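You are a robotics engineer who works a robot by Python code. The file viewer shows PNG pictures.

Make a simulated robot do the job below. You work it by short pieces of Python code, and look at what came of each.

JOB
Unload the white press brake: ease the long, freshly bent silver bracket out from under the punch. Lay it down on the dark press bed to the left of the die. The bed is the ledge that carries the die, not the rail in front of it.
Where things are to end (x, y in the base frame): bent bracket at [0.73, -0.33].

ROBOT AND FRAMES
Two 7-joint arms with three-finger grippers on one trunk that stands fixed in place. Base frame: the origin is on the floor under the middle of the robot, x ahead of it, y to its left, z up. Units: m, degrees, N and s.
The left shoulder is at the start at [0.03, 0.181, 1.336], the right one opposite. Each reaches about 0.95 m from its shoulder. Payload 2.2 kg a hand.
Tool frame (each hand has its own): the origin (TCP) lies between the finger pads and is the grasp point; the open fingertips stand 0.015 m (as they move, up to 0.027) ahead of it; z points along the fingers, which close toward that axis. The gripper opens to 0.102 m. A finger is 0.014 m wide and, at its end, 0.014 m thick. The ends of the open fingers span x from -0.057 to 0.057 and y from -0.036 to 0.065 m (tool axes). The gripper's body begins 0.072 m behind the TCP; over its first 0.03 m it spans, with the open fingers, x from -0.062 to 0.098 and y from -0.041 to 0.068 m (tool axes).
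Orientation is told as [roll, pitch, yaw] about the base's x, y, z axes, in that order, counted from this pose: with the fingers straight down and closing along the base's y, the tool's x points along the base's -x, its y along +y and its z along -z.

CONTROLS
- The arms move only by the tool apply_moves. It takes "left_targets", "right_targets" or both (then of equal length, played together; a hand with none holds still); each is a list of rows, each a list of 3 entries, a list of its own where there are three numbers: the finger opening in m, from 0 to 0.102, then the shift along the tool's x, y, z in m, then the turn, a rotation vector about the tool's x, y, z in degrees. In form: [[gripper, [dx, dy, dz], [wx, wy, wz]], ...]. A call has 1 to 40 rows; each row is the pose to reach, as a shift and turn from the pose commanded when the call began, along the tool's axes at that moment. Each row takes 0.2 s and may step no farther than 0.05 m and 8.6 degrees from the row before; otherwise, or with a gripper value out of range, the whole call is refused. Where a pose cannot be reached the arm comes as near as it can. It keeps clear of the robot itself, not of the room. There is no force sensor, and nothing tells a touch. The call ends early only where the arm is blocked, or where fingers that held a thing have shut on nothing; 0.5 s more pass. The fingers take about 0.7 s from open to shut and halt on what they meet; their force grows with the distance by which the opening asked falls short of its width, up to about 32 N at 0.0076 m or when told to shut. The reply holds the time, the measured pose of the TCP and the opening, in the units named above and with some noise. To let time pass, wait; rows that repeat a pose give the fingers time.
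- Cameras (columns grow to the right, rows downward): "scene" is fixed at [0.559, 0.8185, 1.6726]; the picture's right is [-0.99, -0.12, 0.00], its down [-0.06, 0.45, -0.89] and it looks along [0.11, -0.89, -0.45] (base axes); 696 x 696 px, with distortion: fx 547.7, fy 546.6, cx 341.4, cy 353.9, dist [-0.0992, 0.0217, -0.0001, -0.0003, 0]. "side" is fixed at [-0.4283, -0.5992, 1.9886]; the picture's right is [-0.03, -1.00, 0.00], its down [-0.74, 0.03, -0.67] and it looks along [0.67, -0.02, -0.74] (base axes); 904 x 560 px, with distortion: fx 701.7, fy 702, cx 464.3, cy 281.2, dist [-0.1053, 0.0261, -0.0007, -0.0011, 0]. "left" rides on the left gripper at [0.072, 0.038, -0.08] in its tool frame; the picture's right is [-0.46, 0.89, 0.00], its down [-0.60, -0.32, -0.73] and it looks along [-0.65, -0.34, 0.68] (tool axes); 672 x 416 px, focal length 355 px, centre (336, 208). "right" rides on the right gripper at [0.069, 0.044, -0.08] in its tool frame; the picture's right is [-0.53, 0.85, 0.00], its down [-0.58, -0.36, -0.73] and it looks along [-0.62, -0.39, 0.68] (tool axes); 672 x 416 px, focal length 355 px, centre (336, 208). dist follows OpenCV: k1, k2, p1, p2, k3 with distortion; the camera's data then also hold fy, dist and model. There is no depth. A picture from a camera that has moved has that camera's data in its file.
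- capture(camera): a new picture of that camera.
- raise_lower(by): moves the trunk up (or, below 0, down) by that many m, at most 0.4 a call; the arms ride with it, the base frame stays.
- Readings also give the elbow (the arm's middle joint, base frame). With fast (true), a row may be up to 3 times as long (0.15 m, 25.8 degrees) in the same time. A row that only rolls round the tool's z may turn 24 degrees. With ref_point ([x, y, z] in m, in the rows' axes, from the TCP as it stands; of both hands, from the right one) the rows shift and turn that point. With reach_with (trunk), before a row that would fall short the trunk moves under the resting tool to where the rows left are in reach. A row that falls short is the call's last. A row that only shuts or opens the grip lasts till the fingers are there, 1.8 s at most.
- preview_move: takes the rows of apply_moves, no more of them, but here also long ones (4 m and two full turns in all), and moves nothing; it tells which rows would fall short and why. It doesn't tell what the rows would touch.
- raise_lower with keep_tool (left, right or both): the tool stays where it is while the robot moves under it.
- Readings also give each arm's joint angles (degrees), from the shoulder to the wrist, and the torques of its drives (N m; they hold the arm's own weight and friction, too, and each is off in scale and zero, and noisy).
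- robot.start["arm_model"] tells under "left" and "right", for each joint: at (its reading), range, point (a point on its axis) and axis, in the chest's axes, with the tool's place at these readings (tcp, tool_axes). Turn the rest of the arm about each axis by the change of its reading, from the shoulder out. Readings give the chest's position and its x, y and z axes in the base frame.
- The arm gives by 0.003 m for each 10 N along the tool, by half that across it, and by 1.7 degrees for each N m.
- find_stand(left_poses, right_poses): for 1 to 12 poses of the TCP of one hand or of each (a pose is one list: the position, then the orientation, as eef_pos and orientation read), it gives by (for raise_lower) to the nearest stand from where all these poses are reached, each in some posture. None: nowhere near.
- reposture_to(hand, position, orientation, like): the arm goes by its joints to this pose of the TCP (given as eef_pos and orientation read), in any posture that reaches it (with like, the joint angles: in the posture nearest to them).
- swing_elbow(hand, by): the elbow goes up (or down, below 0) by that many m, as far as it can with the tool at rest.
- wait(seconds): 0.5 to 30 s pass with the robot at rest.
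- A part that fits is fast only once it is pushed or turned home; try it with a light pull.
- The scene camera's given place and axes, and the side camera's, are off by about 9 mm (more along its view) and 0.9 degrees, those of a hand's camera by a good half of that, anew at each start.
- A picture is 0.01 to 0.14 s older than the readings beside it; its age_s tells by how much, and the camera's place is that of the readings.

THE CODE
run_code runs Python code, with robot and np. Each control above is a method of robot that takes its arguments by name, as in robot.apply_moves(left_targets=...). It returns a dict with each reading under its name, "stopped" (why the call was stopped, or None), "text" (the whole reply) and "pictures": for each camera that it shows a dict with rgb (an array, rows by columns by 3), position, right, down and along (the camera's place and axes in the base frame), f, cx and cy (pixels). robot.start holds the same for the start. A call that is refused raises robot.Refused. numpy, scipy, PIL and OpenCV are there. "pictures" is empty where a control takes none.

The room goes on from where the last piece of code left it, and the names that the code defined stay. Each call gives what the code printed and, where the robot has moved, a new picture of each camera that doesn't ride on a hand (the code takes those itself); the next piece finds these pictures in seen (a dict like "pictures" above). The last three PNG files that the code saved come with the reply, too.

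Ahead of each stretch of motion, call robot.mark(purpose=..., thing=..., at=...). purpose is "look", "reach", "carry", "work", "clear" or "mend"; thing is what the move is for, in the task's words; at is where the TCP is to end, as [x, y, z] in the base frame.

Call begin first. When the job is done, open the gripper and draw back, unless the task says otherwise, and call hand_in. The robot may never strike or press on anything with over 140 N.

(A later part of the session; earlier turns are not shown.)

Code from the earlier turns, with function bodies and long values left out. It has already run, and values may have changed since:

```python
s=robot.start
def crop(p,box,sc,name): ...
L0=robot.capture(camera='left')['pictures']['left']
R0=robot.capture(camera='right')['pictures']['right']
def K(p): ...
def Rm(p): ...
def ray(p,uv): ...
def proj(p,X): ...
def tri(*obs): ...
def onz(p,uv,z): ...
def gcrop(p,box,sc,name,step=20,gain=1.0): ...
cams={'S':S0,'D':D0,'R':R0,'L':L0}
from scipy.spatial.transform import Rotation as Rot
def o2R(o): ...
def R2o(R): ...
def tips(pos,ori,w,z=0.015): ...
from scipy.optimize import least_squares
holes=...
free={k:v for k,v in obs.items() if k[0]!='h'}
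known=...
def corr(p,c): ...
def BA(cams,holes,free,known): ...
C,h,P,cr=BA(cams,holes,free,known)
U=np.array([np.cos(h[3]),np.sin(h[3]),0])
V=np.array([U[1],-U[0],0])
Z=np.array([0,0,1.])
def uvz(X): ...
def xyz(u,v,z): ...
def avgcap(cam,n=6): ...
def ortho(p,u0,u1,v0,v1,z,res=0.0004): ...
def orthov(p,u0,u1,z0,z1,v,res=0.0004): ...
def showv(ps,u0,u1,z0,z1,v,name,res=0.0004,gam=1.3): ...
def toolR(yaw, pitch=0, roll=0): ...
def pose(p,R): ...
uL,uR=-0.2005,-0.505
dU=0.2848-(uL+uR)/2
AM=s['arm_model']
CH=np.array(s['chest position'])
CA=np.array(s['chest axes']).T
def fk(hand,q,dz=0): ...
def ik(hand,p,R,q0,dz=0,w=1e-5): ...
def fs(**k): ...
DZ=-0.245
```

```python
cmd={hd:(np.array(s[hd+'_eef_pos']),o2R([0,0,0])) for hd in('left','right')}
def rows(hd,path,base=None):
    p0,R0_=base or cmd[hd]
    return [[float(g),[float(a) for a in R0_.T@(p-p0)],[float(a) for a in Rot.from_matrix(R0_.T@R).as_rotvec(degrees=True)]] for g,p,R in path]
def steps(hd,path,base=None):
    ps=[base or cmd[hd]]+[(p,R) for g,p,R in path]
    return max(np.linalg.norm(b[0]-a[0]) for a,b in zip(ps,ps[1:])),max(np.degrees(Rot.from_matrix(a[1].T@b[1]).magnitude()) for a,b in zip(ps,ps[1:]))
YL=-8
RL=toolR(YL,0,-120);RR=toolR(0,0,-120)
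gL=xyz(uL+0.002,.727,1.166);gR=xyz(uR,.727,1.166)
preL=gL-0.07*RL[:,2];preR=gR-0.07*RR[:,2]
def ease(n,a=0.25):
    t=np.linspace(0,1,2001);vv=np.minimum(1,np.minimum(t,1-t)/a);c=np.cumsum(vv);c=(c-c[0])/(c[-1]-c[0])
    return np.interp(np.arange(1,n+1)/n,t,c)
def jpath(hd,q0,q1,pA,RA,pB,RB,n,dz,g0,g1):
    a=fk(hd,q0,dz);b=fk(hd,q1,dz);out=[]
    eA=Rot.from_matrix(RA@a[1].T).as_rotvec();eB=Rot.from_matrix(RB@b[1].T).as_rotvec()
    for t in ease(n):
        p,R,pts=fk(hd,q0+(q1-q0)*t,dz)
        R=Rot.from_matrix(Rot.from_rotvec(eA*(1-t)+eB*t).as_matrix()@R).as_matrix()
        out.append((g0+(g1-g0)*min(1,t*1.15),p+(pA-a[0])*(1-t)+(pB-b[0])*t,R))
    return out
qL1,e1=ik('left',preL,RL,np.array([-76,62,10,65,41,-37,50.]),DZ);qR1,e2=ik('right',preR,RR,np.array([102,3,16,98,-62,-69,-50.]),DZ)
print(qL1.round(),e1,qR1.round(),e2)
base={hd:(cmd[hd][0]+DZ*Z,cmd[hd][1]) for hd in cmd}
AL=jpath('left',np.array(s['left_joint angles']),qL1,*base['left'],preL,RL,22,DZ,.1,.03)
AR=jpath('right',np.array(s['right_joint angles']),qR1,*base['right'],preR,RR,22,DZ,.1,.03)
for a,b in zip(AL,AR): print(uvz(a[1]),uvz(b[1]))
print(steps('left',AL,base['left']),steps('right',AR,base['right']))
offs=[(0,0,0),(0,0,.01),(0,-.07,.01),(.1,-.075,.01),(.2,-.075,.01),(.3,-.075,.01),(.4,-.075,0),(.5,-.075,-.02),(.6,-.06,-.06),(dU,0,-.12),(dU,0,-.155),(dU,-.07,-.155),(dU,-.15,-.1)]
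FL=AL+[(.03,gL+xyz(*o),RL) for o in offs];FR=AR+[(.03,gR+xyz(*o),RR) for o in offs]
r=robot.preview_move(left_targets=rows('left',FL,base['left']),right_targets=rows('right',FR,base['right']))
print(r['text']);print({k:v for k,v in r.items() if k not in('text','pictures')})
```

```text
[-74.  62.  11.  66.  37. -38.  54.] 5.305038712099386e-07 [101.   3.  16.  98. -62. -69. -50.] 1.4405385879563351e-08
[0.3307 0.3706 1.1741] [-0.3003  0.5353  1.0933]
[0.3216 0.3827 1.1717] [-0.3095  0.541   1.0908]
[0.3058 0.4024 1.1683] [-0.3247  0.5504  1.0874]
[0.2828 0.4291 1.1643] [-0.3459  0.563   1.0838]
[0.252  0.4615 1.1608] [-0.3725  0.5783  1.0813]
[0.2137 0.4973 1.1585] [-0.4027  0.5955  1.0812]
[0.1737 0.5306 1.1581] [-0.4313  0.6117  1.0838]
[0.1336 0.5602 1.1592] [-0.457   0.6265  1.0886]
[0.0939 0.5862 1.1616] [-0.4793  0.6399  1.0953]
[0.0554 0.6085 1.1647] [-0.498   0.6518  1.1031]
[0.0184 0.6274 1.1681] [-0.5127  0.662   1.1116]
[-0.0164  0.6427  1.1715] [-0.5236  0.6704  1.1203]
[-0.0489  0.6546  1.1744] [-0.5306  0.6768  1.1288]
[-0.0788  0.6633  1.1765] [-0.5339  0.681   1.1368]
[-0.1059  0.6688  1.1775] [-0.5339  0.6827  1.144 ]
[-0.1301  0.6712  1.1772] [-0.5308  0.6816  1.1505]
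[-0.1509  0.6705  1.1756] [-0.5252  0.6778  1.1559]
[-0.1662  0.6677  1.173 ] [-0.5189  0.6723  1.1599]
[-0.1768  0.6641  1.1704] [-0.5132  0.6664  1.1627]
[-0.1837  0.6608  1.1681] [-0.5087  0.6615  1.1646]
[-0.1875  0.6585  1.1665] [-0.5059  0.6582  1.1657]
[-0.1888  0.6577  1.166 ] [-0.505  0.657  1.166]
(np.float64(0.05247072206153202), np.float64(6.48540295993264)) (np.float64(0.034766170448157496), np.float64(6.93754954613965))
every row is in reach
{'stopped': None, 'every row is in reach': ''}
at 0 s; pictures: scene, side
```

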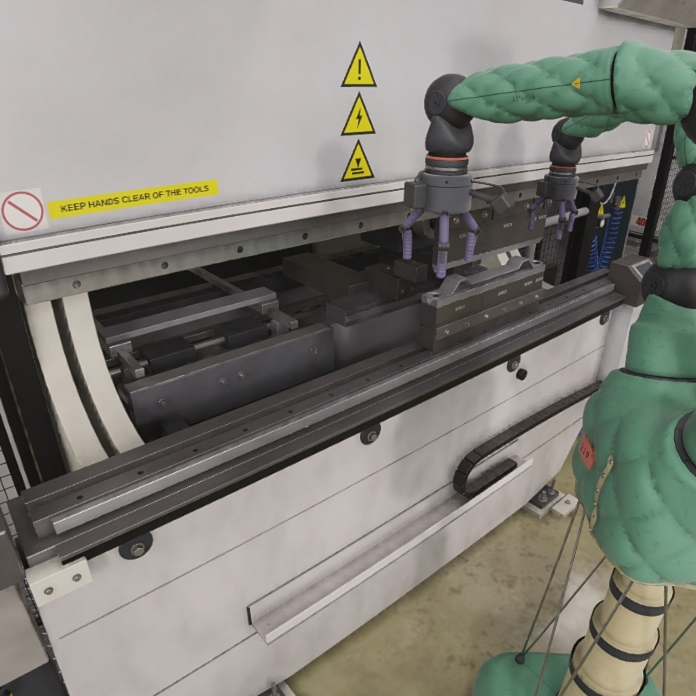

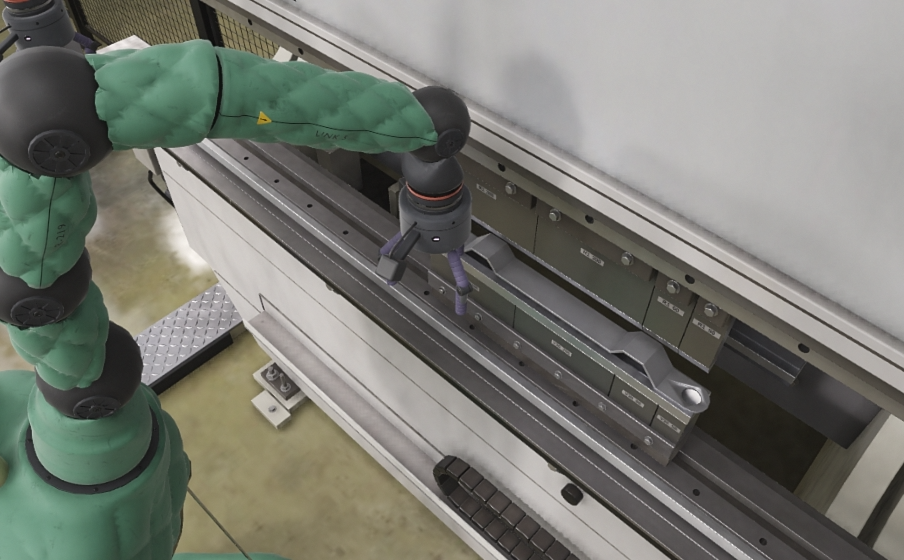

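```python
def pull(hd,path,v0,v1,ex):
    sh=fk(hd,s[hd+'_joint angles'],DZ)[2][1];out=[]
    for t,(g,p,R) in zip(ease(len(path)),path):
        d=p-0.2285*R[:,2]-sh;vd=v0+(v1-v0)*(1-(1-t)**ex)
        out.append((g,p+d*(vd-p@V)/(d@V),R))
    return out
N=24
AL=pull('left',jpath('left',np.array(s['left_joint angles']),qL1,*base['left'],preL,RL,N,DZ,.1,.03),base['left'][0]@V,preL@V,1.4)
AR=pull('right',jpath('right',np.array(s['right_joint angles']),qR1,*base['right'],preR,RR,N,DZ,.1,.03),base['right'][0]@V,preR@V,1.2)
print(steps('left',AL,base['left']),steps('right',AR,base['right']))
FL=AL+[(.03,gL+xyz(*o),RL) for o in offs];FR=AR+[(.03,gR+xyz(*o),RR) for o in offs]
r=robot.preview_move(left_targets=rows('left',FL,base['left']),right_targets=rows('right',FR,base['right']));print(r['text'])
def rep(r):
    print('stopped',r['stopped'],'t',r['time'],'chest',r['chest position'])
    for hd in('left','right'):
        Rm_=o2R(r[hd+'_orientation'])
        print(hd,uvz(r[hd+'_eef_pos']),'err mm',(1000*uvz(np.array(r[hd+'_eef_pos'])-cmd[hd][0])).round(1),'deg',uvz(Rot.from_matrix(Rm_@cmd[hd][1].T).as_rotvec(degrees=True)).round(1),'w',r[hd+'_gripper_width'],'\n   q',r[hd+'_joint angles'],'tq',r[hd+'_joint torques'])
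def go(L=None,R=None):
    k={}
    if L:k['left_targets']=rows('left',L)
    if R:k['right_targets']=rows('right',R)
    r=robot.apply_moves(**k)
    if r['stopped']: print(r['text'])
    if L:cmd['left']=(L[-1][1],L[-1][2])
    if R:cmd['right']=(R[-1][1],R[-1][2])
    rep(r);return r
if 'every row is in reach' in r['text'] and steps('left',AL,base['left'])[0]<0.05:
    robot.mark(purpose='reach',thing='bent bracket',at=[float(a) for a in preR])
    r=robot.raise_lower(by=DZ);cmd=dict(base);rep(r)
    ok=not r['stopped'] and all(np.linalg.norm(np.array(r[hd+'_eef_pos'])-cmd[hd][0])<0.006 for hd in cmd)
    if ok: r=go(AL,AR)
```

```text
(np.float64(0.041585340572648795), np.float64(6.006070788272259)) (np.float64(0.023209623291244104), np.float64(6.43267107563476))
left hand would fall short: row 20, 21, 22, 23, 24, 25, 27 (row 20: the arm would meet the other arm; short by 0.015 m and 3.0 degrees; another posture of the arm reaches the last pose; with reach_with the robot looks for a place from which the rows are in reach)
at 0 s; pictures: scene, side
```

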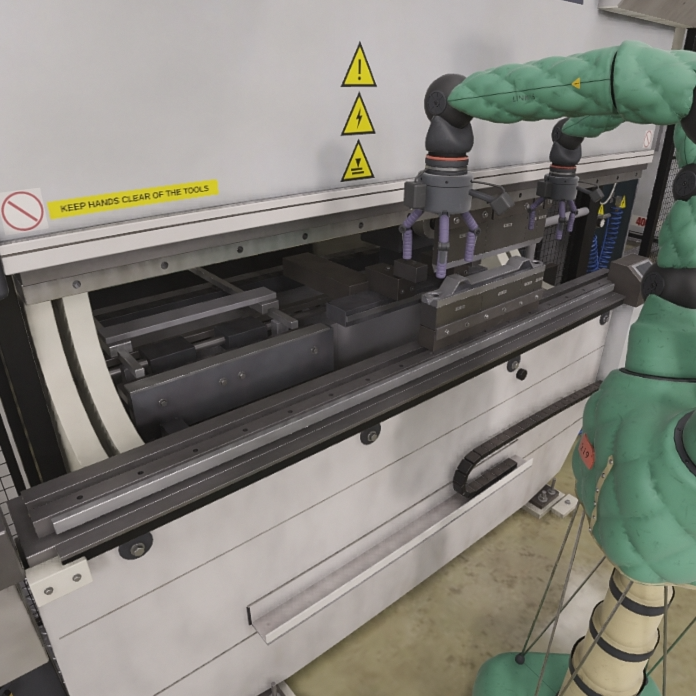

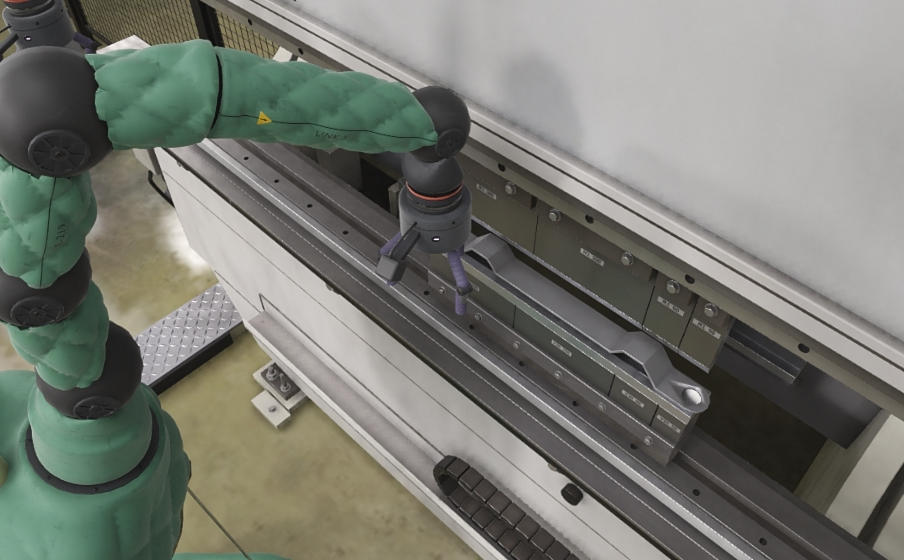

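```python
def plan(dz,yl,exL,exR,N=24,qLs=[-76,62,10,65,41,-37,50.],qRs=[102,3,16,98,-62,-69,-50.],du=0,yr=0):
    global DZ
    DZ=dz
    RL=toolR(yl,0,-120);RR=toolR(yr,0,-120);gL=xyz(uL+0.002+du,.727,1.166);gR=xyz(uR,.727,1.166)
    preL=gL-0.07*RL[:,2];preR=gR-0.07*RR[:,2]
    qL1,_=ik('left',preL,RL,np.array(qLs),dz);qR1,_=ik('right',preR,RR,np.array(qRs),dz)
    base={hd:(cmd[hd][0]+dz*Z,cmd[hd][1]) for hd in cmd}
    AL=jpath('left',np.array(s['left_joint angles']),qL1,*base['left'],preL,RL,N,dz,.1,.03)
    AR=jpath('right',np.array(s['right_joint angles']),qR1,*base['right'],preR,RR,N,dz,.1,.03)
    if exL: AL=pull('left',AL,base['left'][0]@V,preL@V,exL)
    if exR: AR=pull('right',AR,base['right'][0]@V,preR@V,exR)
    FL=AL+[(.03,gL+xyz(*o),RL) for o in offs];FR=AR+[(.03,gR+xyz(*o),RR) for o in offs]
    t=robot.preview_move(left_targets=rows('left',FL,base['left']),right_targets=rows('right',FR,base['right']))['text']
    return t,AL,AR,base
for a in [(-.245,-8,0,0),(-.245,-8,0,1.2),(-.245,-8,1.4,0),(-.245,-8,2,1.2),(-.245,-8,2.5,1.5),(-.245,-10,2,1.2),(-.245,-12,2,1.2),(-.245,-15,2,1.2),(-.2,-8,2,1.2),(-.2,-12,2,1.2),(-.28,-8,2,1.2),(-.28,-12,2,1.2)]:
    print(a,plan(*a)[0][:200])
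```

```text
(-0.245, -8, 0, 0) every row is in reach
(-0.245, -8, 0, 1.2) left hand would fall short: row 19, 20, 21, 22, 23, 24, 25, 27 (row 19: the arm would meet the other arm; short by 0.012 m and 3.0 degrees; another posture of the arm reaches the last pose; with reach
(-0.245, -8, 1.4, 0) every row is in reach
(-0.245, -8, 2, 1.2) left hand would fall short: row 19, 20, 21, 22, 23, 24, 25, 27 (row 19: the arm would meet the other arm; short by 0.019 m and 5.0 degrees; another posture of the arm reaches the last pose; with reach
(-0.245, -8, 2.5, 1.5) left hand would fall short: row 20, 21, 22, 23, 24, 25, 27 (row 20: the arm would meet the other arm; short by 0.012 m and 3.0 degrees; another posture of the arm reaches the last pose; with reach_wit
(-0.245, -10, 2, 1.2) left hand would fall short: row 20, 21, 22, 23, 24, 25, 27 (row 20: the arm would meet the other arm; short by 0.014 m and 4.0 degrees; another posture of the arm reaches the last pose; with reach_wit
(-0.245, -12, 2, 1.2) left hand would fall short: row 20, 21, 22, 23, 24, 25, 27 (row 20: the arm would meet the other arm; short by 0.006 m and 1.0 degrees; another posture of the arm reaches the last pose; with reach_wit
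(-0.245, -15, 2, 1.2) left hand would fall short: row 27 (row 27: the arm would meet the other arm; short by 0.013 m and 0.0 degrees; another posture of the arm reaches the last pose; with reach_with the robot looks for a 
(-0.2, -8, 2, 1.2) left hand would fall short: row 19, 20, 21, 22, 23, 24, 25, 27 (row 19: the arm would meet the other arm; short by 0.018 m and 4.0 degrees; another posture of the arm reaches the last pose; with reach
(-0.2, -12, 2, 1.2) left hand would fall short: row 25, 27 (row 25: the arm would meet the other arm; short by 0.02 m and 0.0 degrees; another posture of the arm reaches the last pose; with reach_with the robot looks for
(-0.28, -8, 2, 1.2) left hand would fall short: row 20, 21, 22, 23, 24, 25, 26 (row 20: the arm would meet the other arm; short by 0.005 m and 1.0 degrees; another posture of the arm reaches the last pose; with reach_wit
(-0.28, -12, 2, 1.2) left hand would fall short: row 21, 22, 23, 24, 25, 27 (row 21: the arm would meet the other arm; short by 0.006 m and 1.0 degrees; another posture of the arm reaches the last pose; with reach_with th
at 0 s; pictures: scene, side
```

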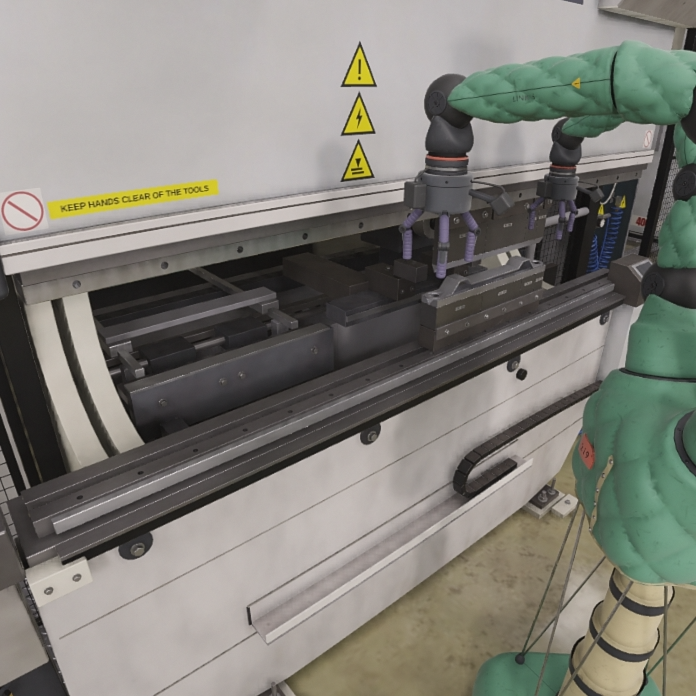

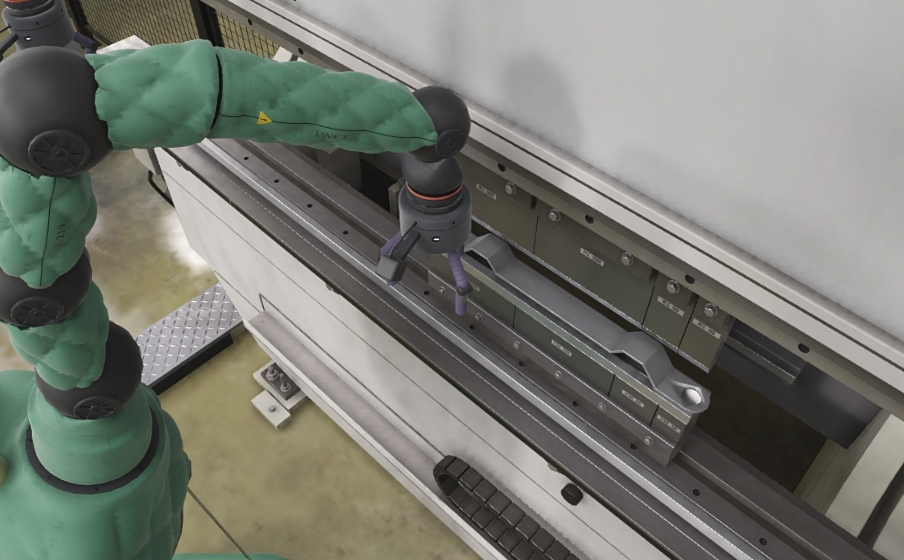

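```python
for kw in [dict(exR=0,du=-.01),dict(exR=0,du=-.02),dict(exR=1.6),dict(exR=2.2),dict(exR=3),dict(exR=1.2,yr=8),dict(exR=1.6,yr=8),dict(exR=2.2,yr=8),dict(exR=1.6,yr=8,du=-.015),dict(exR=1.6,yr=14),dict(exR=1.6,yr=14,du=-.015),dict(exR=1.6,qRs=[102,20,-15,115,-62,-69,-50.]),dict(exR=1.6,yr=8,qRs=[102,20,-15,115,-62,-69,-50.])]:
    print(kw,plan(-.245,-8,1.4,**kw)[0][:230])
```

```text
{'exR': 0, 'du': -0.01} every row is in reach
{'exR': 0, 'du': -0.02} every row is in reach
{'exR': 1.6} left hand would fall short: row 20, 21, 22, 23, 24, 25, 27 (row 20: the arm would meet the other arm; short by 0.016 m and 4.0 degrees; another posture of the arm reaches the last pose; with reach_with the robot looks for a place 
{'exR': 2.2} left hand would fall short: row 22, 23, 24, 25, 27 (row 22: the arm would meet the other arm; short by 0.007 m and 2.0 degrees; another posture of the arm reaches the last pose; with reach_with the robot looks for a place from whi
{'exR': 3} left hand would fall short: row 25, 27 (row 25: the arm would meet the other arm; short by 0.009 m and 0.0 degrees; another posture of the arm reaches the last pose; with reach_with the robot looks for a place from which the rows 
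{'exR': 1.2, 'yr': 8} left hand would fall short: row 20, 21, 22, 23, 24, 25, 27 (row 20: the arm would meet the other arm; short by 0.005 m and 1.0 degrees; another posture of the arm reaches the last pose; with reach_with the robot looks for a place 
{'exR': 1.6, 'yr': 8} left hand would fall short: row 21, 22, 23, 24, 25, 27 (row 21: the arm would meet the other arm; short by 0.014 m and 3.0 degrees; another posture of the arm reaches the last pose; with reach_with the robot looks for a place from
{'exR': 2.2, 'yr': 8} left hand would fall short: row 21, 22, 23, 24, 25, 27 (row 21: the arm would meet the other arm; short by 0.003 m and 1.0 degrees; another posture of the arm reaches the last pose; with reach_with the robot looks for a place from
{'exR': 1.6, 'yr': 8, 'du': -0.015} left hand would fall short: row 20, 21, 22, 23, 24, 25, 26, 27 (row 20: the arm would meet the other arm; short by 0.012 m and 3.0 degrees; another posture of the arm reaches the last pose; with reach_with the robot looks for a pl
{'exR': 1.6, 'yr': 14} left hand would fall short: row 21, 22, 23, 24, 25, 27 (row 21: the arm would meet the other arm; short by 0.014 m and 3.0 degrees; another posture of the arm reaches the last pose; with reach_with the robot looks for a place from
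{'exR': 1.6, 'yr': 14, 'du': -0.015} left hand would fall short: row 20, 21, 22, 23, 24, 25, 27 (row 20: the arm would meet the other arm; short by 0.007 m and 1.0 degrees; another posture of the arm reaches the last pose; with reach_with the robot looks for a place 
{'exR': 1.6, 'qRs': [102, 20, -15, 115, -62, -69, -50.0]} left hand would fall short: row 20, 21, 22, 23, 24, 27 (row 20: the arm would meet the other arm; short by 0.005 m and 1.0 degrees; another posture of the arm reaches the last pose; with reach_with the robot looks for a place from
{'exR': 1.6, 'yr': 8, 'qRs': [102, 20, -15, 115, -62, -69, -50.0]} left hand would fall short: row 21, 22, 23, 24, 25, 27 (row 21: the arm would meet the other arm; short by 0.013 m and 3.0 degrees; another posture of the arm reaches the last pose; with reach_with the robot looks for a place from
at 0 s; pictures: scene, side
```

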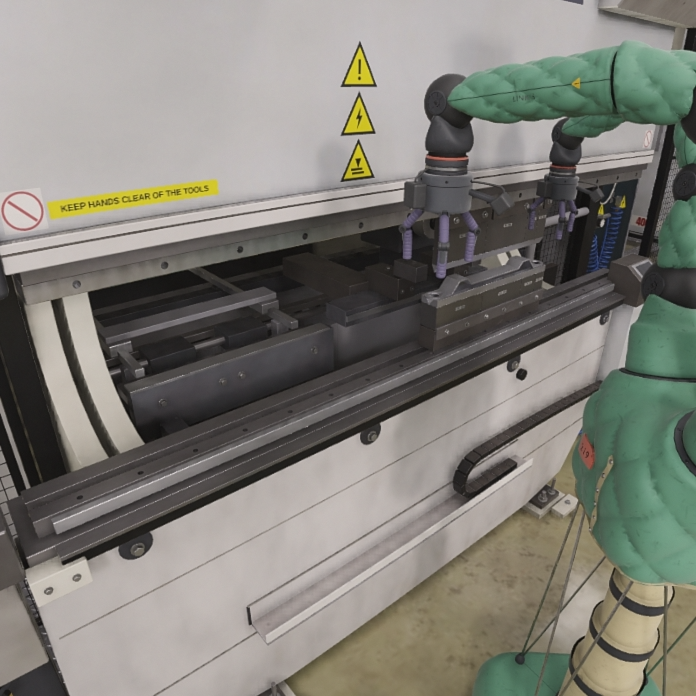

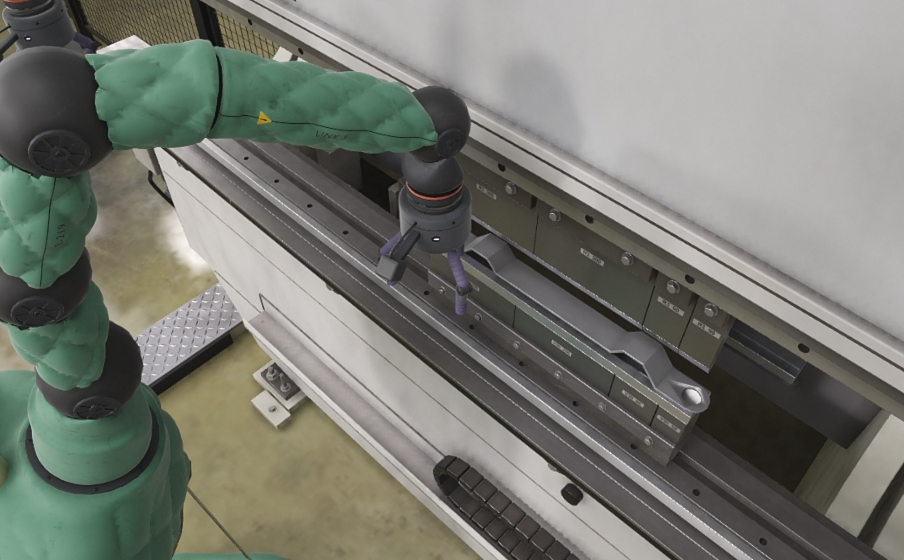

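```python
DZ=-.245
def planR(back,qRs,ex=6,du=0,N=24):
    pe=preR-back*V
    qR1,_=ik('right',pe,RR,np.array(qRs),DZ)
    AR=jpath('right',np.array(s['right_joint angles']),qR1,*base['right'],pe,RR,N,DZ,.1,.03)
    AR=[(g,p+back*V*t**ex,R) for t,(g,p,R) in zip(ease(N),AR)]
    FL=AL+[(.03,gL+xyz(*o)+du*U,RL) for o in offs];FR=AR+[(.03,gR+xyz(*o),RR) for o in offs]
    t=robot.preview_move(left_targets=rows('left',FL,base['left']),right_targets=rows('right',FR,base['right']))['text']
    return t,AR
for back in (0.02,0.03,0.04):
  for qs in ([102,3,16,98,-62,-69,-50.],[102,15,-5,110,-62,-69,-50.]):
    for du in(0,-0.015):
        t,A=planR(back,qs,du=du);print(back,qs[1],du,'vmax tip',max((tips(p,R2o(R),g,.027)@V).max() for g,p,R in A).round(3),t[:150])
```

```text
0.02 3 0 vmax tip 0.708 every row is in reach
0.02 3 -0.015 vmax tip 0.708 every row is in reach
0.02 15 0 vmax tip 0.708 every row is in reach
0.02 15 -0.015 vmax tip 0.708 every row is in reach
0.03 3 0 vmax tip 0.703 every row is in reach
0.03 3 -0.015 vmax tip 0.703 every row is in reach
0.03 15 0 vmax tip 0.703 every row is in reach
0.03 15 -0.015 vmax tip 0.703 every row is in reach
0.04 3 0 vmax tip 0.697 every row is in reach
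0.04 3 -0.015 vmax tip 0.697 every row is in reach
0.04 15 0 vmax tip 0.697 every row is in reach
0.04 15 -0.015 vmax tip 0.697 every row is in reach
at 0 s; pictures: scene, side
```

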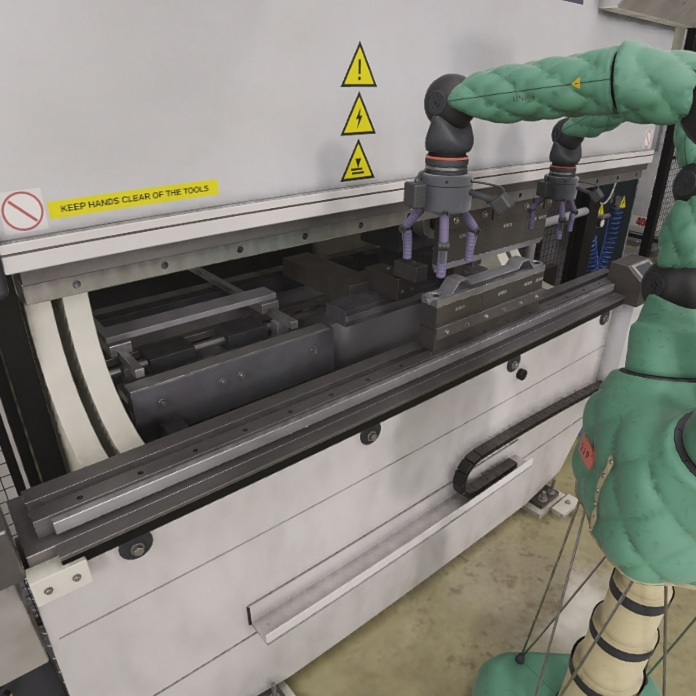

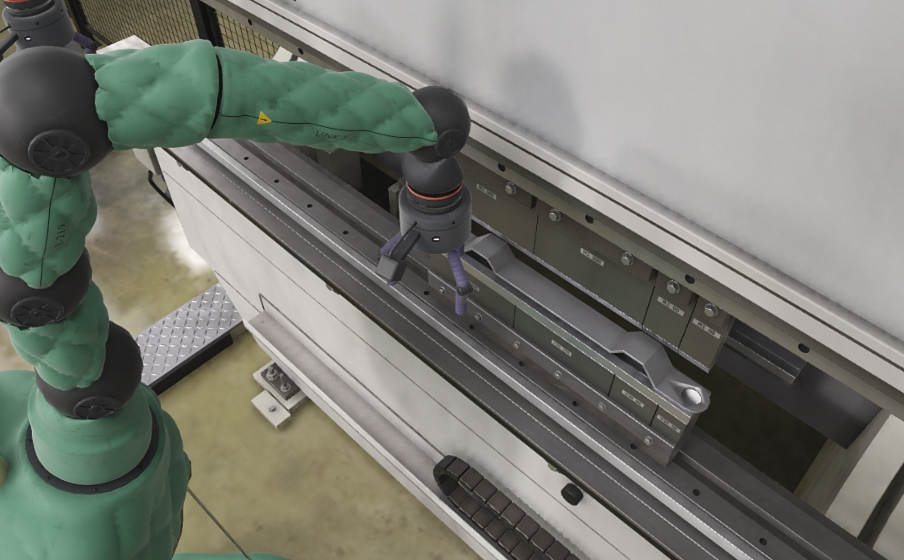

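```python
t,AR=planR(0.04,[102,15,-5,110,-62,-69,-50.]);print(t,steps('right',AR,base['right']),max((tips(p,R2o(R),g,.027)@V).max() for g,p,R in AL))
robot.mark(purpose='reach',thing='bent bracket',at=[float(a) for a in preR])
r=robot.raise_lower(by=DZ);cmd=dict(base);rep(r)
ok=not r['stopped'] and all(np.linalg.norm(np.array(r[hd+'_eef_pos'])-cmd[hd][0])<0.006 for hd in cmd)
FL=AL+[(.03,gL+xyz(*o),RL) for o in offs];FR=AR+[(.03,gR+xyz(*o),RR) for o in offs]
t=robot.preview_move(left_targets=rows('left',FL),right_targets=rows('right',FR))['text'];print(t)
if ok and 'every row' in t:
    r=go(AL,AR)
    L1=avgcap('left',4);R1=avgcap('right',4)
    gcrop(L1,(0,0,672,416),2,'a.png',40,1.2);gcrop(R1,(0,0,672,416),2,'b.png',40,1.2)
```

```text
every row is in reach (np.float64(0.03161092237515945), np.float64(6.481551756864714)) 0.6870700767451198
stopped None t 3.5 chest [0.0021, -0.0014, 1.0905]
left [0.3346 0.3658 1.1747] err mm [ 0.8 -0.7 -0.2] deg [ 0.1 -0.  -0. ] w 0.1 
   q [-32.8, 28.7, 0.0, 81.6, -17.0, 81.3, 37.1] tq [-5.65, -16.83, -13.43, -7.15, -0.15, -0.28, 0.48]
right [-0.2971  0.5334  1.0952] err mm [0.1 0.1 1. ] deg [ 0.1 -0.  -0. ] w 0.0995 
   q [65.9, -15.0, 12.5, 100.5, -8.9, 63.9, -63.3] tq [-1.29, -11.21, -10.03, -5.72, -0.01, 0.03, 0.02]
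every row is in reach
stopped None t 9.8 chest [0.0004, -0.0035, 1.0938]
left [-0.1892  0.6537  1.1656] err mm [-0.5 -4.  -0.4] deg [ 0.2 -0.1 -0.2] w 0.0275 
   q [-74.6, 45.3, 64.0, 15.7, 53.1, -28.0, 34.9] tq [-2.92, -25.31, -20.33, -8.81, -0.66, -1.16, 0.42]
right [-0.504   0.6565  1.1685] err mm [ 1.  -0.5  2.5] deg [-0.   0.1 -0.2] w 0.0278 
   q [101.6, 11.1, -2.0, 108.8, -61.1, -70.2, -51.5] tq [-0.02, -17.46, -11.34, -5.09, 0.7, -0.93, 0.03]
at 10 s; pictures: scene, side, a.png, b.png
```

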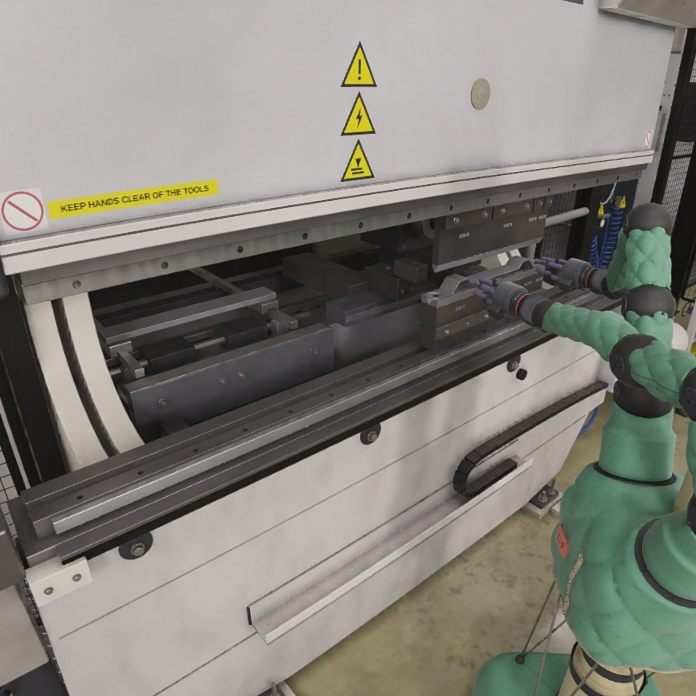

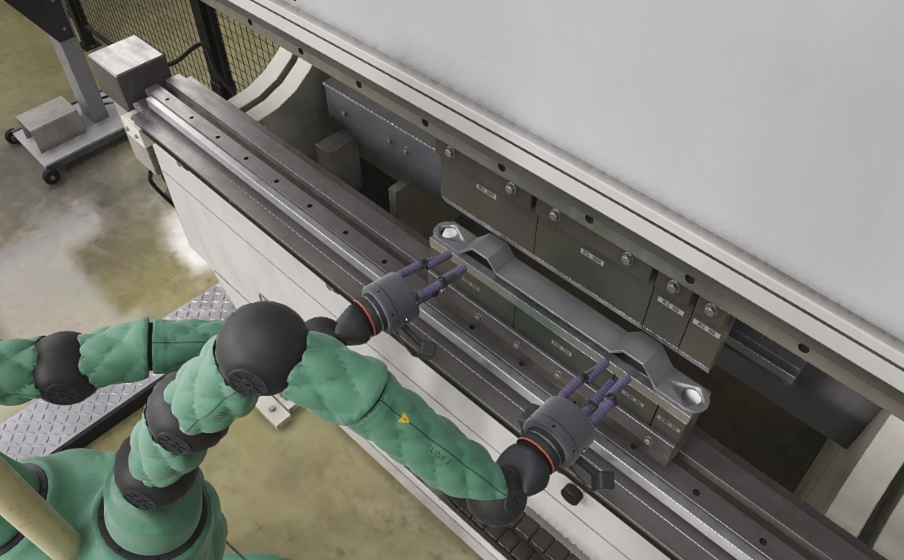

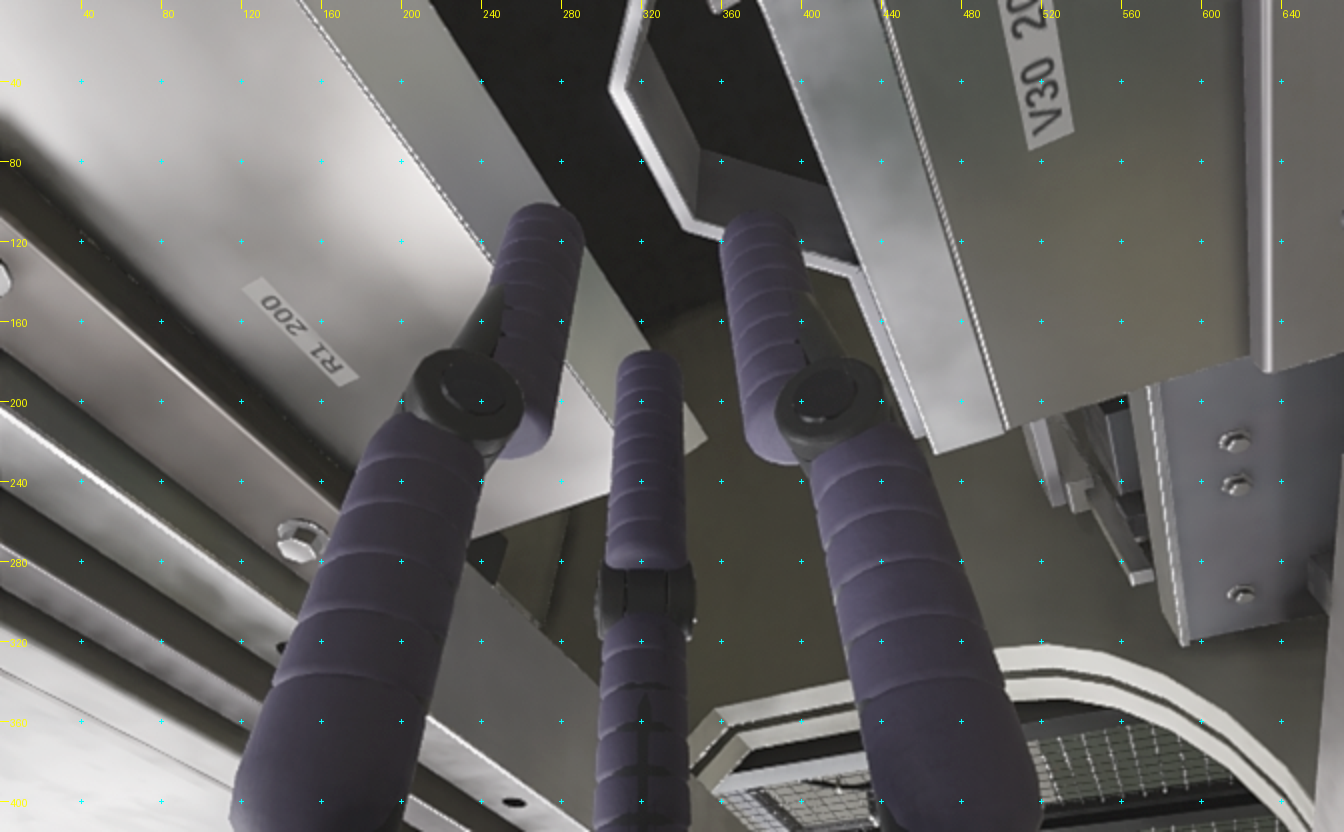

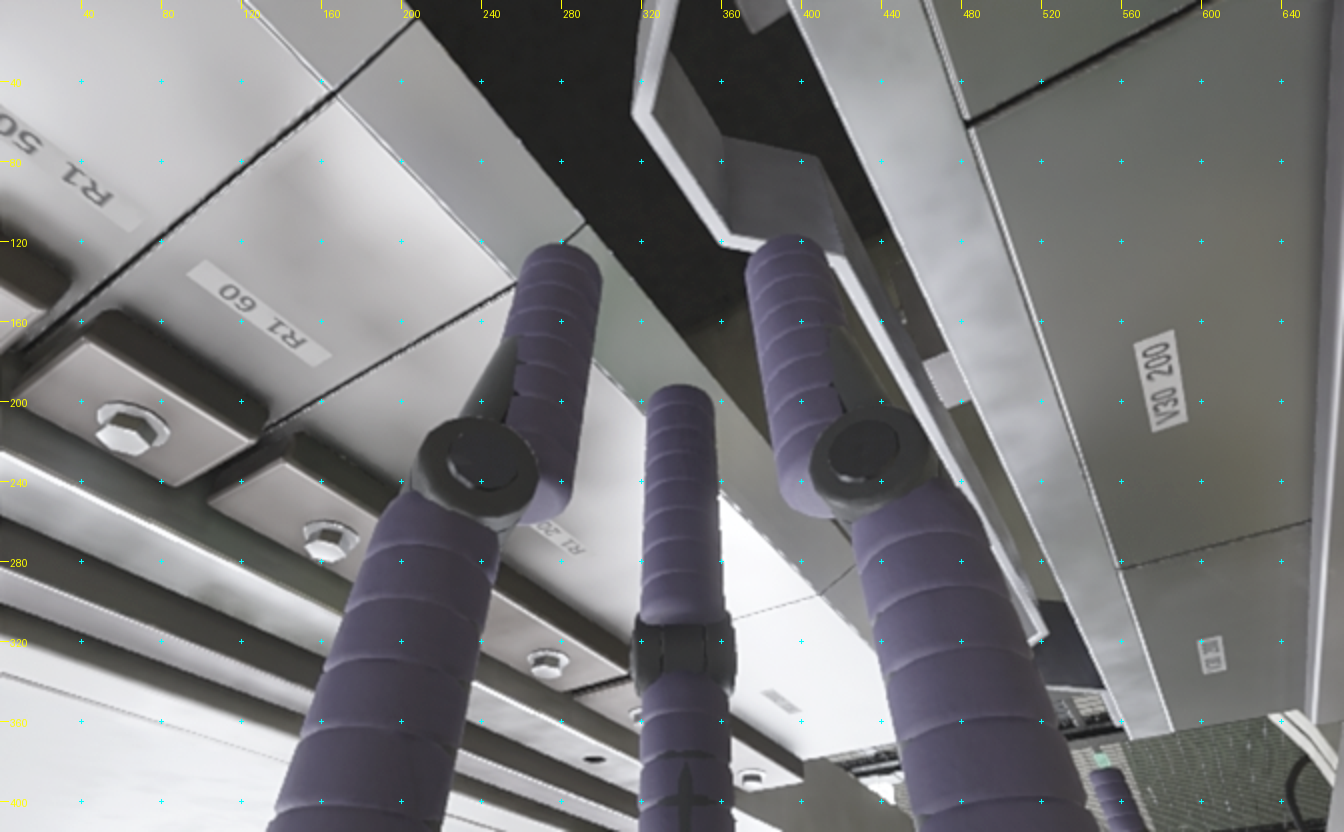

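```python
rr=[robot.capture(camera='side') for _ in range(5)]
print(rr[0].keys())
D1=avgcap('side',4)
def meas(rr):
    return {hd:(np.mean([r[hd+'_eef_pos'] for r in rr],0),Rot.from_matrix([o2R(r[hd+'_orientation']) for r in rr]).mean().as_matrix(),np.mean([r[hd+'_gripper_width'] for r in rr])) for hd in cmd}
try: M1=meas(rr); rep(rr[-1])
except Exception as e: print(e);M1=meas([r])
T1={hd:tips(M1[hd][0],R2o(M1[hd][1]),M1[hd][2],.027) for hd in cmd}
print(proj(C['D'],T1['left']),proj(C['D'],T1['right']),proj(corr(L1,cr['L']),T1['left']),proj(corr(R1,cr['R']),T1['right']),sep='\n')
for k in('Lti','Lto','Lbo','dieL','punchLtip','g2','g4'): print(k,proj(corr(L1,cr['L']),P[k]))
for k in('Rti','Rto','seam1','dieL','pseam'): print(k,proj(corr(R1,cr['R']),P[k]))
gcrop(D1,(400,210,520,310),9,'a.png',10,1.4);gcrop(D1,(560,325,680,425),9,'b.png',10,1.4)
```

```text
dict_keys(['stopped', 'text', 'taken', 'pictures'])
'left_eef_pos'
[[450.02041155 252.99036199]
 [456.85239957 272.49806562]
 [463.90395802 265.78821214]]
[[607.6241238  360.3300865 ]
 [614.14846112 379.94559471]
 [628.50043286 374.89350803]]
[[324.37620424 186.57470708]
 [377.0044655  122.68701335]
 [273.08498839 120.2419112 ]]
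[[333.06190261 201.99758447]
 [382.67272331 135.44028251]
 [275.14767363 139.45586776]]
Lti [[308.20314674  44.45128173]]
Lto [[348.78229155 112.06286464]]
Lbo [[432.05183181 136.10482781]]
dieL [[476.23016466 228.36979482]]
punchLtip [[357.46393057 220.90092087]]
g2 [[621.38007609 220.33816859]]
g4 [[624.46650654 296.37770985]]
Rti [[359.93255503 123.38783102]]
Rto [[321.27788172  56.35954817]]
seam1 [[561.76932257 286.22005988]]
dieL [[567.07178614 370.17497589]]
pseam [[411.39576198 297.05742918]]
at 10 s; pictures: a.png, b.png
```

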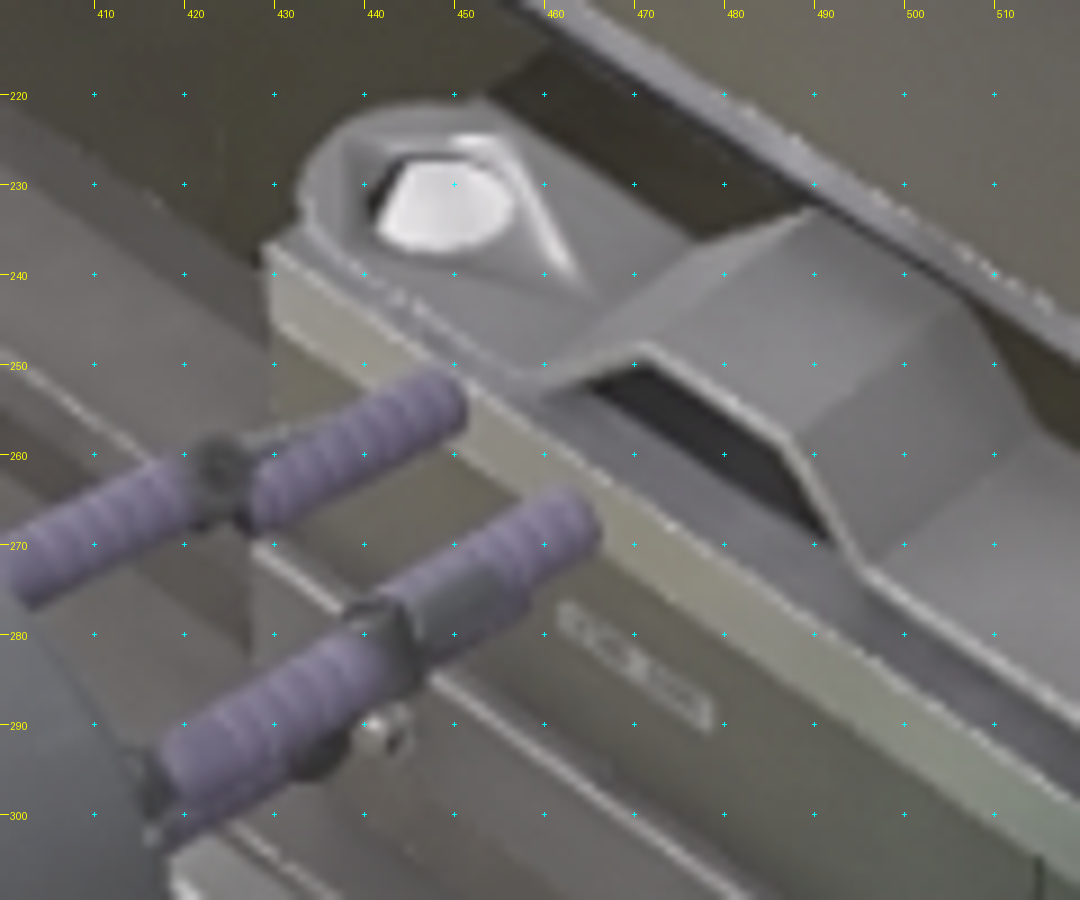

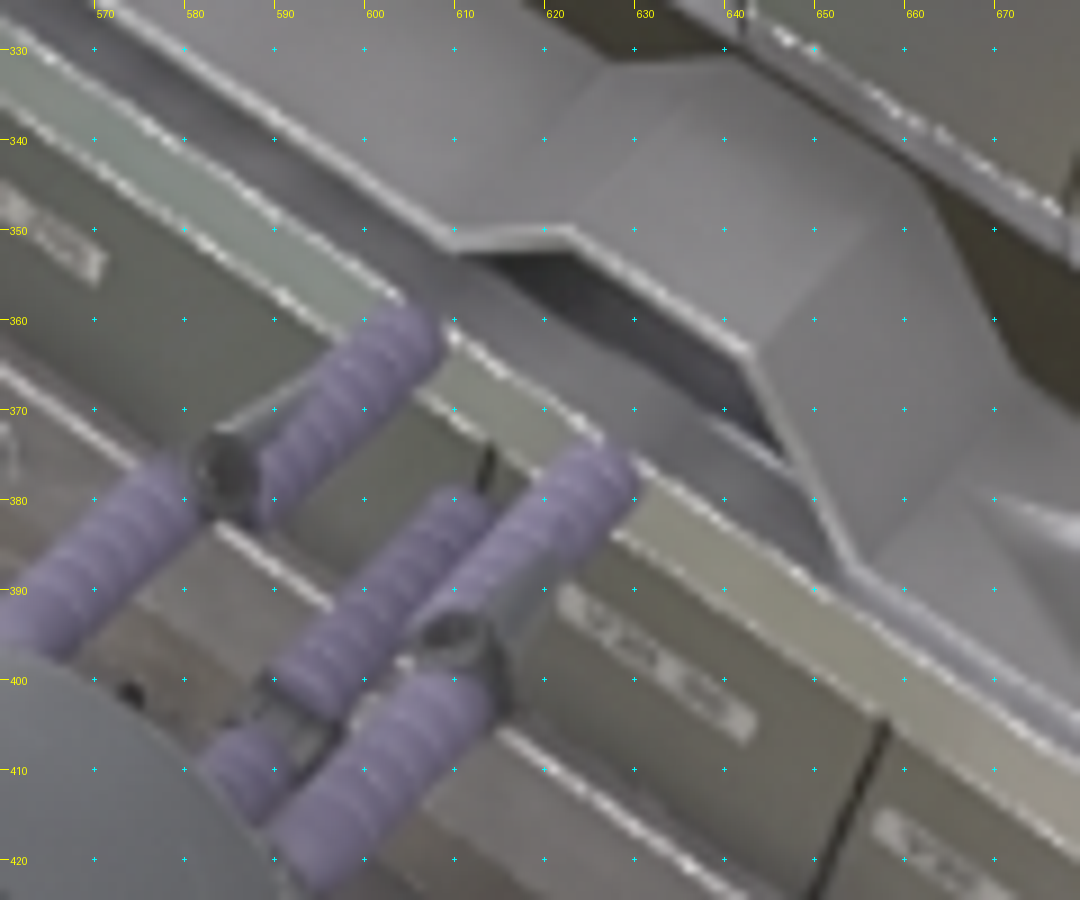

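```python
mount={}
for hd,p in(('left',L0),('right',R0)):
    Rt=o2R(s[hd+'_orientation']);mount[hd]=(Rt.T@(p['position']-np.array(s[hd+'_eef_pos'])),Rt.T@Rm(p).T)
def tcp_from(hd,p):
    Rt=Rot.from_matrix(Rm(p).T@mount[hd][1].T).as_matrix();return p['position']-Rt@mount[hd][0],Rt
for hd,p in(('left',L1),('right',R1)):
    a,b=tcp_from(hd,p);print(hd,mount[hd][0],uvz(a),uvz(cmd[hd][0]));T1[hd]=tips(a,R2o(b),M1[hd][2],.026)
cams2=dict(cams,L1=L1,R1=R1)
f2={k:dict(v) for k,v in free.items()}
for k,uv in dict(Lti=(303.5,44.5),Lto=(341,115),Lbo=(424,139),dieL=(466.5,226.5),punchLtip=(353,218.5),g2=(617,220),g3=(618,242.5),g4=(620,296.5)).items(): f2[k]['L1']=uv
f2['seam2']=dict(D=(614.3,374.3));f2['pseam2']=dict(D=(642,326.5));f2['pseam3']=dict(D=(678.3,348.7))
f2['dieL']['D']=(429,236.7);f2['Lbo']['D']=(458,252.5)
for k,uv in dict(Rto=(315,57.5),Rti=(360,123),seam1=(559,283.5),seam2=(483.5,61.5),pseam=(410,296.5),dieL=(564,369.5),pseam2=(257,141.5),pseam3=(166.5,47)).items(): f2[k]['R1']=uv
k2=known+[('D',T1['left'][0],(449.8,253),1),('D',T1['left'][2],(464.3,266.2),1),('D',T1['right'][0],(607,360.3),1),('D',T1['right'][2],(628.5,375.3),1),
('R1',T1['right'][0],(339.5,201),2.5),('R1',T1['right'][1],(393,132),2.5),('R1',T1['right'][2],(278,137),2.5),
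('L1',T1['left'][0],(324,183),2.5),('L1',T1['left'][1],(378.5,119),2.5),('L1',T1['left'][2],(271.5,116),2.5)]
C2,h2,P2,cr2=BA(cams2,holes,f2,k2)
print(uvz(h2[:3]),np.degrees(h2[3]),h2[4])
for k in P2: print(k,uvz(P2[k]))
```

```text
left [ 0.07223969  0.0382     -0.07997404] [-0.1883  0.655   1.1655] [-0.1888  0.6577  1.166 ]
right [ 0.06703743  0.04253726 -0.078609  ] [-0.5041  0.6557  1.1662] [-0.505  0.657  1.166]
cost 39.26399655182114 316 2.192267765577043
S [-5.4  1.  -4.5] [ 0.4  -1.17 -0.32]
D [-2.3  1.  -5.8] [ 0.58 -0.34  0.42]
R [-0.3 -5.6  2.7] [ 0.16 -0.15 -0.2 ]
L [ 3.4  2.1 -1.8] [ 0.15 -0.29 -0.6 ]
sd [0.0008417  0.00069493 0.0009167  0.00120912 0.00019356]
[-0.0776  0.715   0.9755] 44.83361759612525 0.11964904311207238
b1 [-0.1276  0.7078  1.0284]
b2 [-0.217   0.708   1.0275]
b3 [-0.3069  0.708   1.029 ]
b4 [-0.3969  0.7081  1.0281]
b5 [-0.4864  0.708   1.0276]
b6 [-0.5756  0.7077  1.0282]
dieL [-0.089   0.7193  1.1298]
dieR [-0.6161  0.7193  1.1295]
Lti [-0.218   0.7246  1.165 ]
Lto [-0.1825  0.7238  1.1651]
Lbi [-0.2385  0.7224  1.1462]
Lbo [-0.1529  0.7233  1.1336]
Rbi [-0.4675  0.7239  1.1434]
Rti [-0.487   0.7244  1.1634]
Rto [-0.5227  0.7262  1.1638]
Rbo [-0.5513  0.7245  1.1303]
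seam1 [-0.2866  0.7213  1.1065]
seam3 [-0.5662  0.7195  1.1083]
pseam [-0.2973  0.74    1.2197]
punchLtip [-0.0992  0.7493  1.1996]
punchRtip [-0.6068  0.749   1.1993]
g1 [0.0824 1.0534 0.9028]
g2 [0.341  1.0537 0.9029]
g3 [0.401  1.053  0.9032]
g4 [0.5811 1.0535 0.9031]
seam2 [-0.4877  0.7202  1.1071]
pseam2 [-0.4986  0.7375  1.2189]
pseam3 [-0.5568  0.7393  1.2193]
at 10 s; pictures: none, as the robot has not moved
```

```python
gL=xyz(-0.1985,.729,1.1675);gR=xyz(-0.505,.730,1.1665)
offs=[(0,0,0),(0,0,.01),(0,-.07,.01),(.1,-.075,.01),(.2,-.075,.01),(.3,-.075,.01),(.4,-.075,0),(.5,-.075,-.02),(.6,-.06,-.06),(dU,0,-.12),(dU,0,-.155),(dU,-.07,-.155),(dU,-.15,-.1)]
t=robot.preview_move(left_targets=rows('left',[(.03,gL+xyz(*o),RL) for o in offs]),right_targets=rows('right',[(.03,gR+xyz(*o),RR) for o in offs]))['text'];print(t)
def line(hd,p,n,g,R=None):
    p0,R0_=cmd[hd];return [(g,p0+(p-p0)*t,R0_ if R is None else R) for t in ease(n,0.35)]
if 'every row' in t:
    robot.mark(purpose='reach',thing='bent bracket',at=[float(a) for a in gR])
    r=go(line('left',gL,6,.03),line('right',gR,6,.03))
    L2=avgcap('left',3);R2=avgcap('right',3)
    gcrop(L2,(140,0,560,416),2,'a.png',40,1.2);gcrop(R2,(140,0,560,416),2,'b.png',40,1.2)
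    gcrop(avgcap('side',3),(400,200,730,440),4,'c.png',40,1.3)
```

```text
every row is in reach
stopped None t 11.6 chest [0.0018, -0.0039, 1.0921]
left [-0.1965  0.7258  1.1673] err mm [ 2.  -3.2 -0.2] deg [ 0.2 -0.1 -0.2] w 0.0275 
   q [-72.1, 68.4, 34.9, 16.2, 59.0, -23.3, 27.0] tq [-3.6, -28.6, -20.78, -9.72, -0.81, -0.9, 0.53]
right [-0.5045  0.7294  1.1688] err mm [ 0.5 -0.6  2.3] deg [-0.   0.1 -0.2] w 0.0278 
   q [94.4, 16.8, -3.7, 99.5, -58.5, -62.0, -50.1] tq [-0.45, -19.06, -12.36, -5.81, 0.73, -0.87, 0.0]
at 12 s; pictures: scene, side, a.png, b.png, c.png
```

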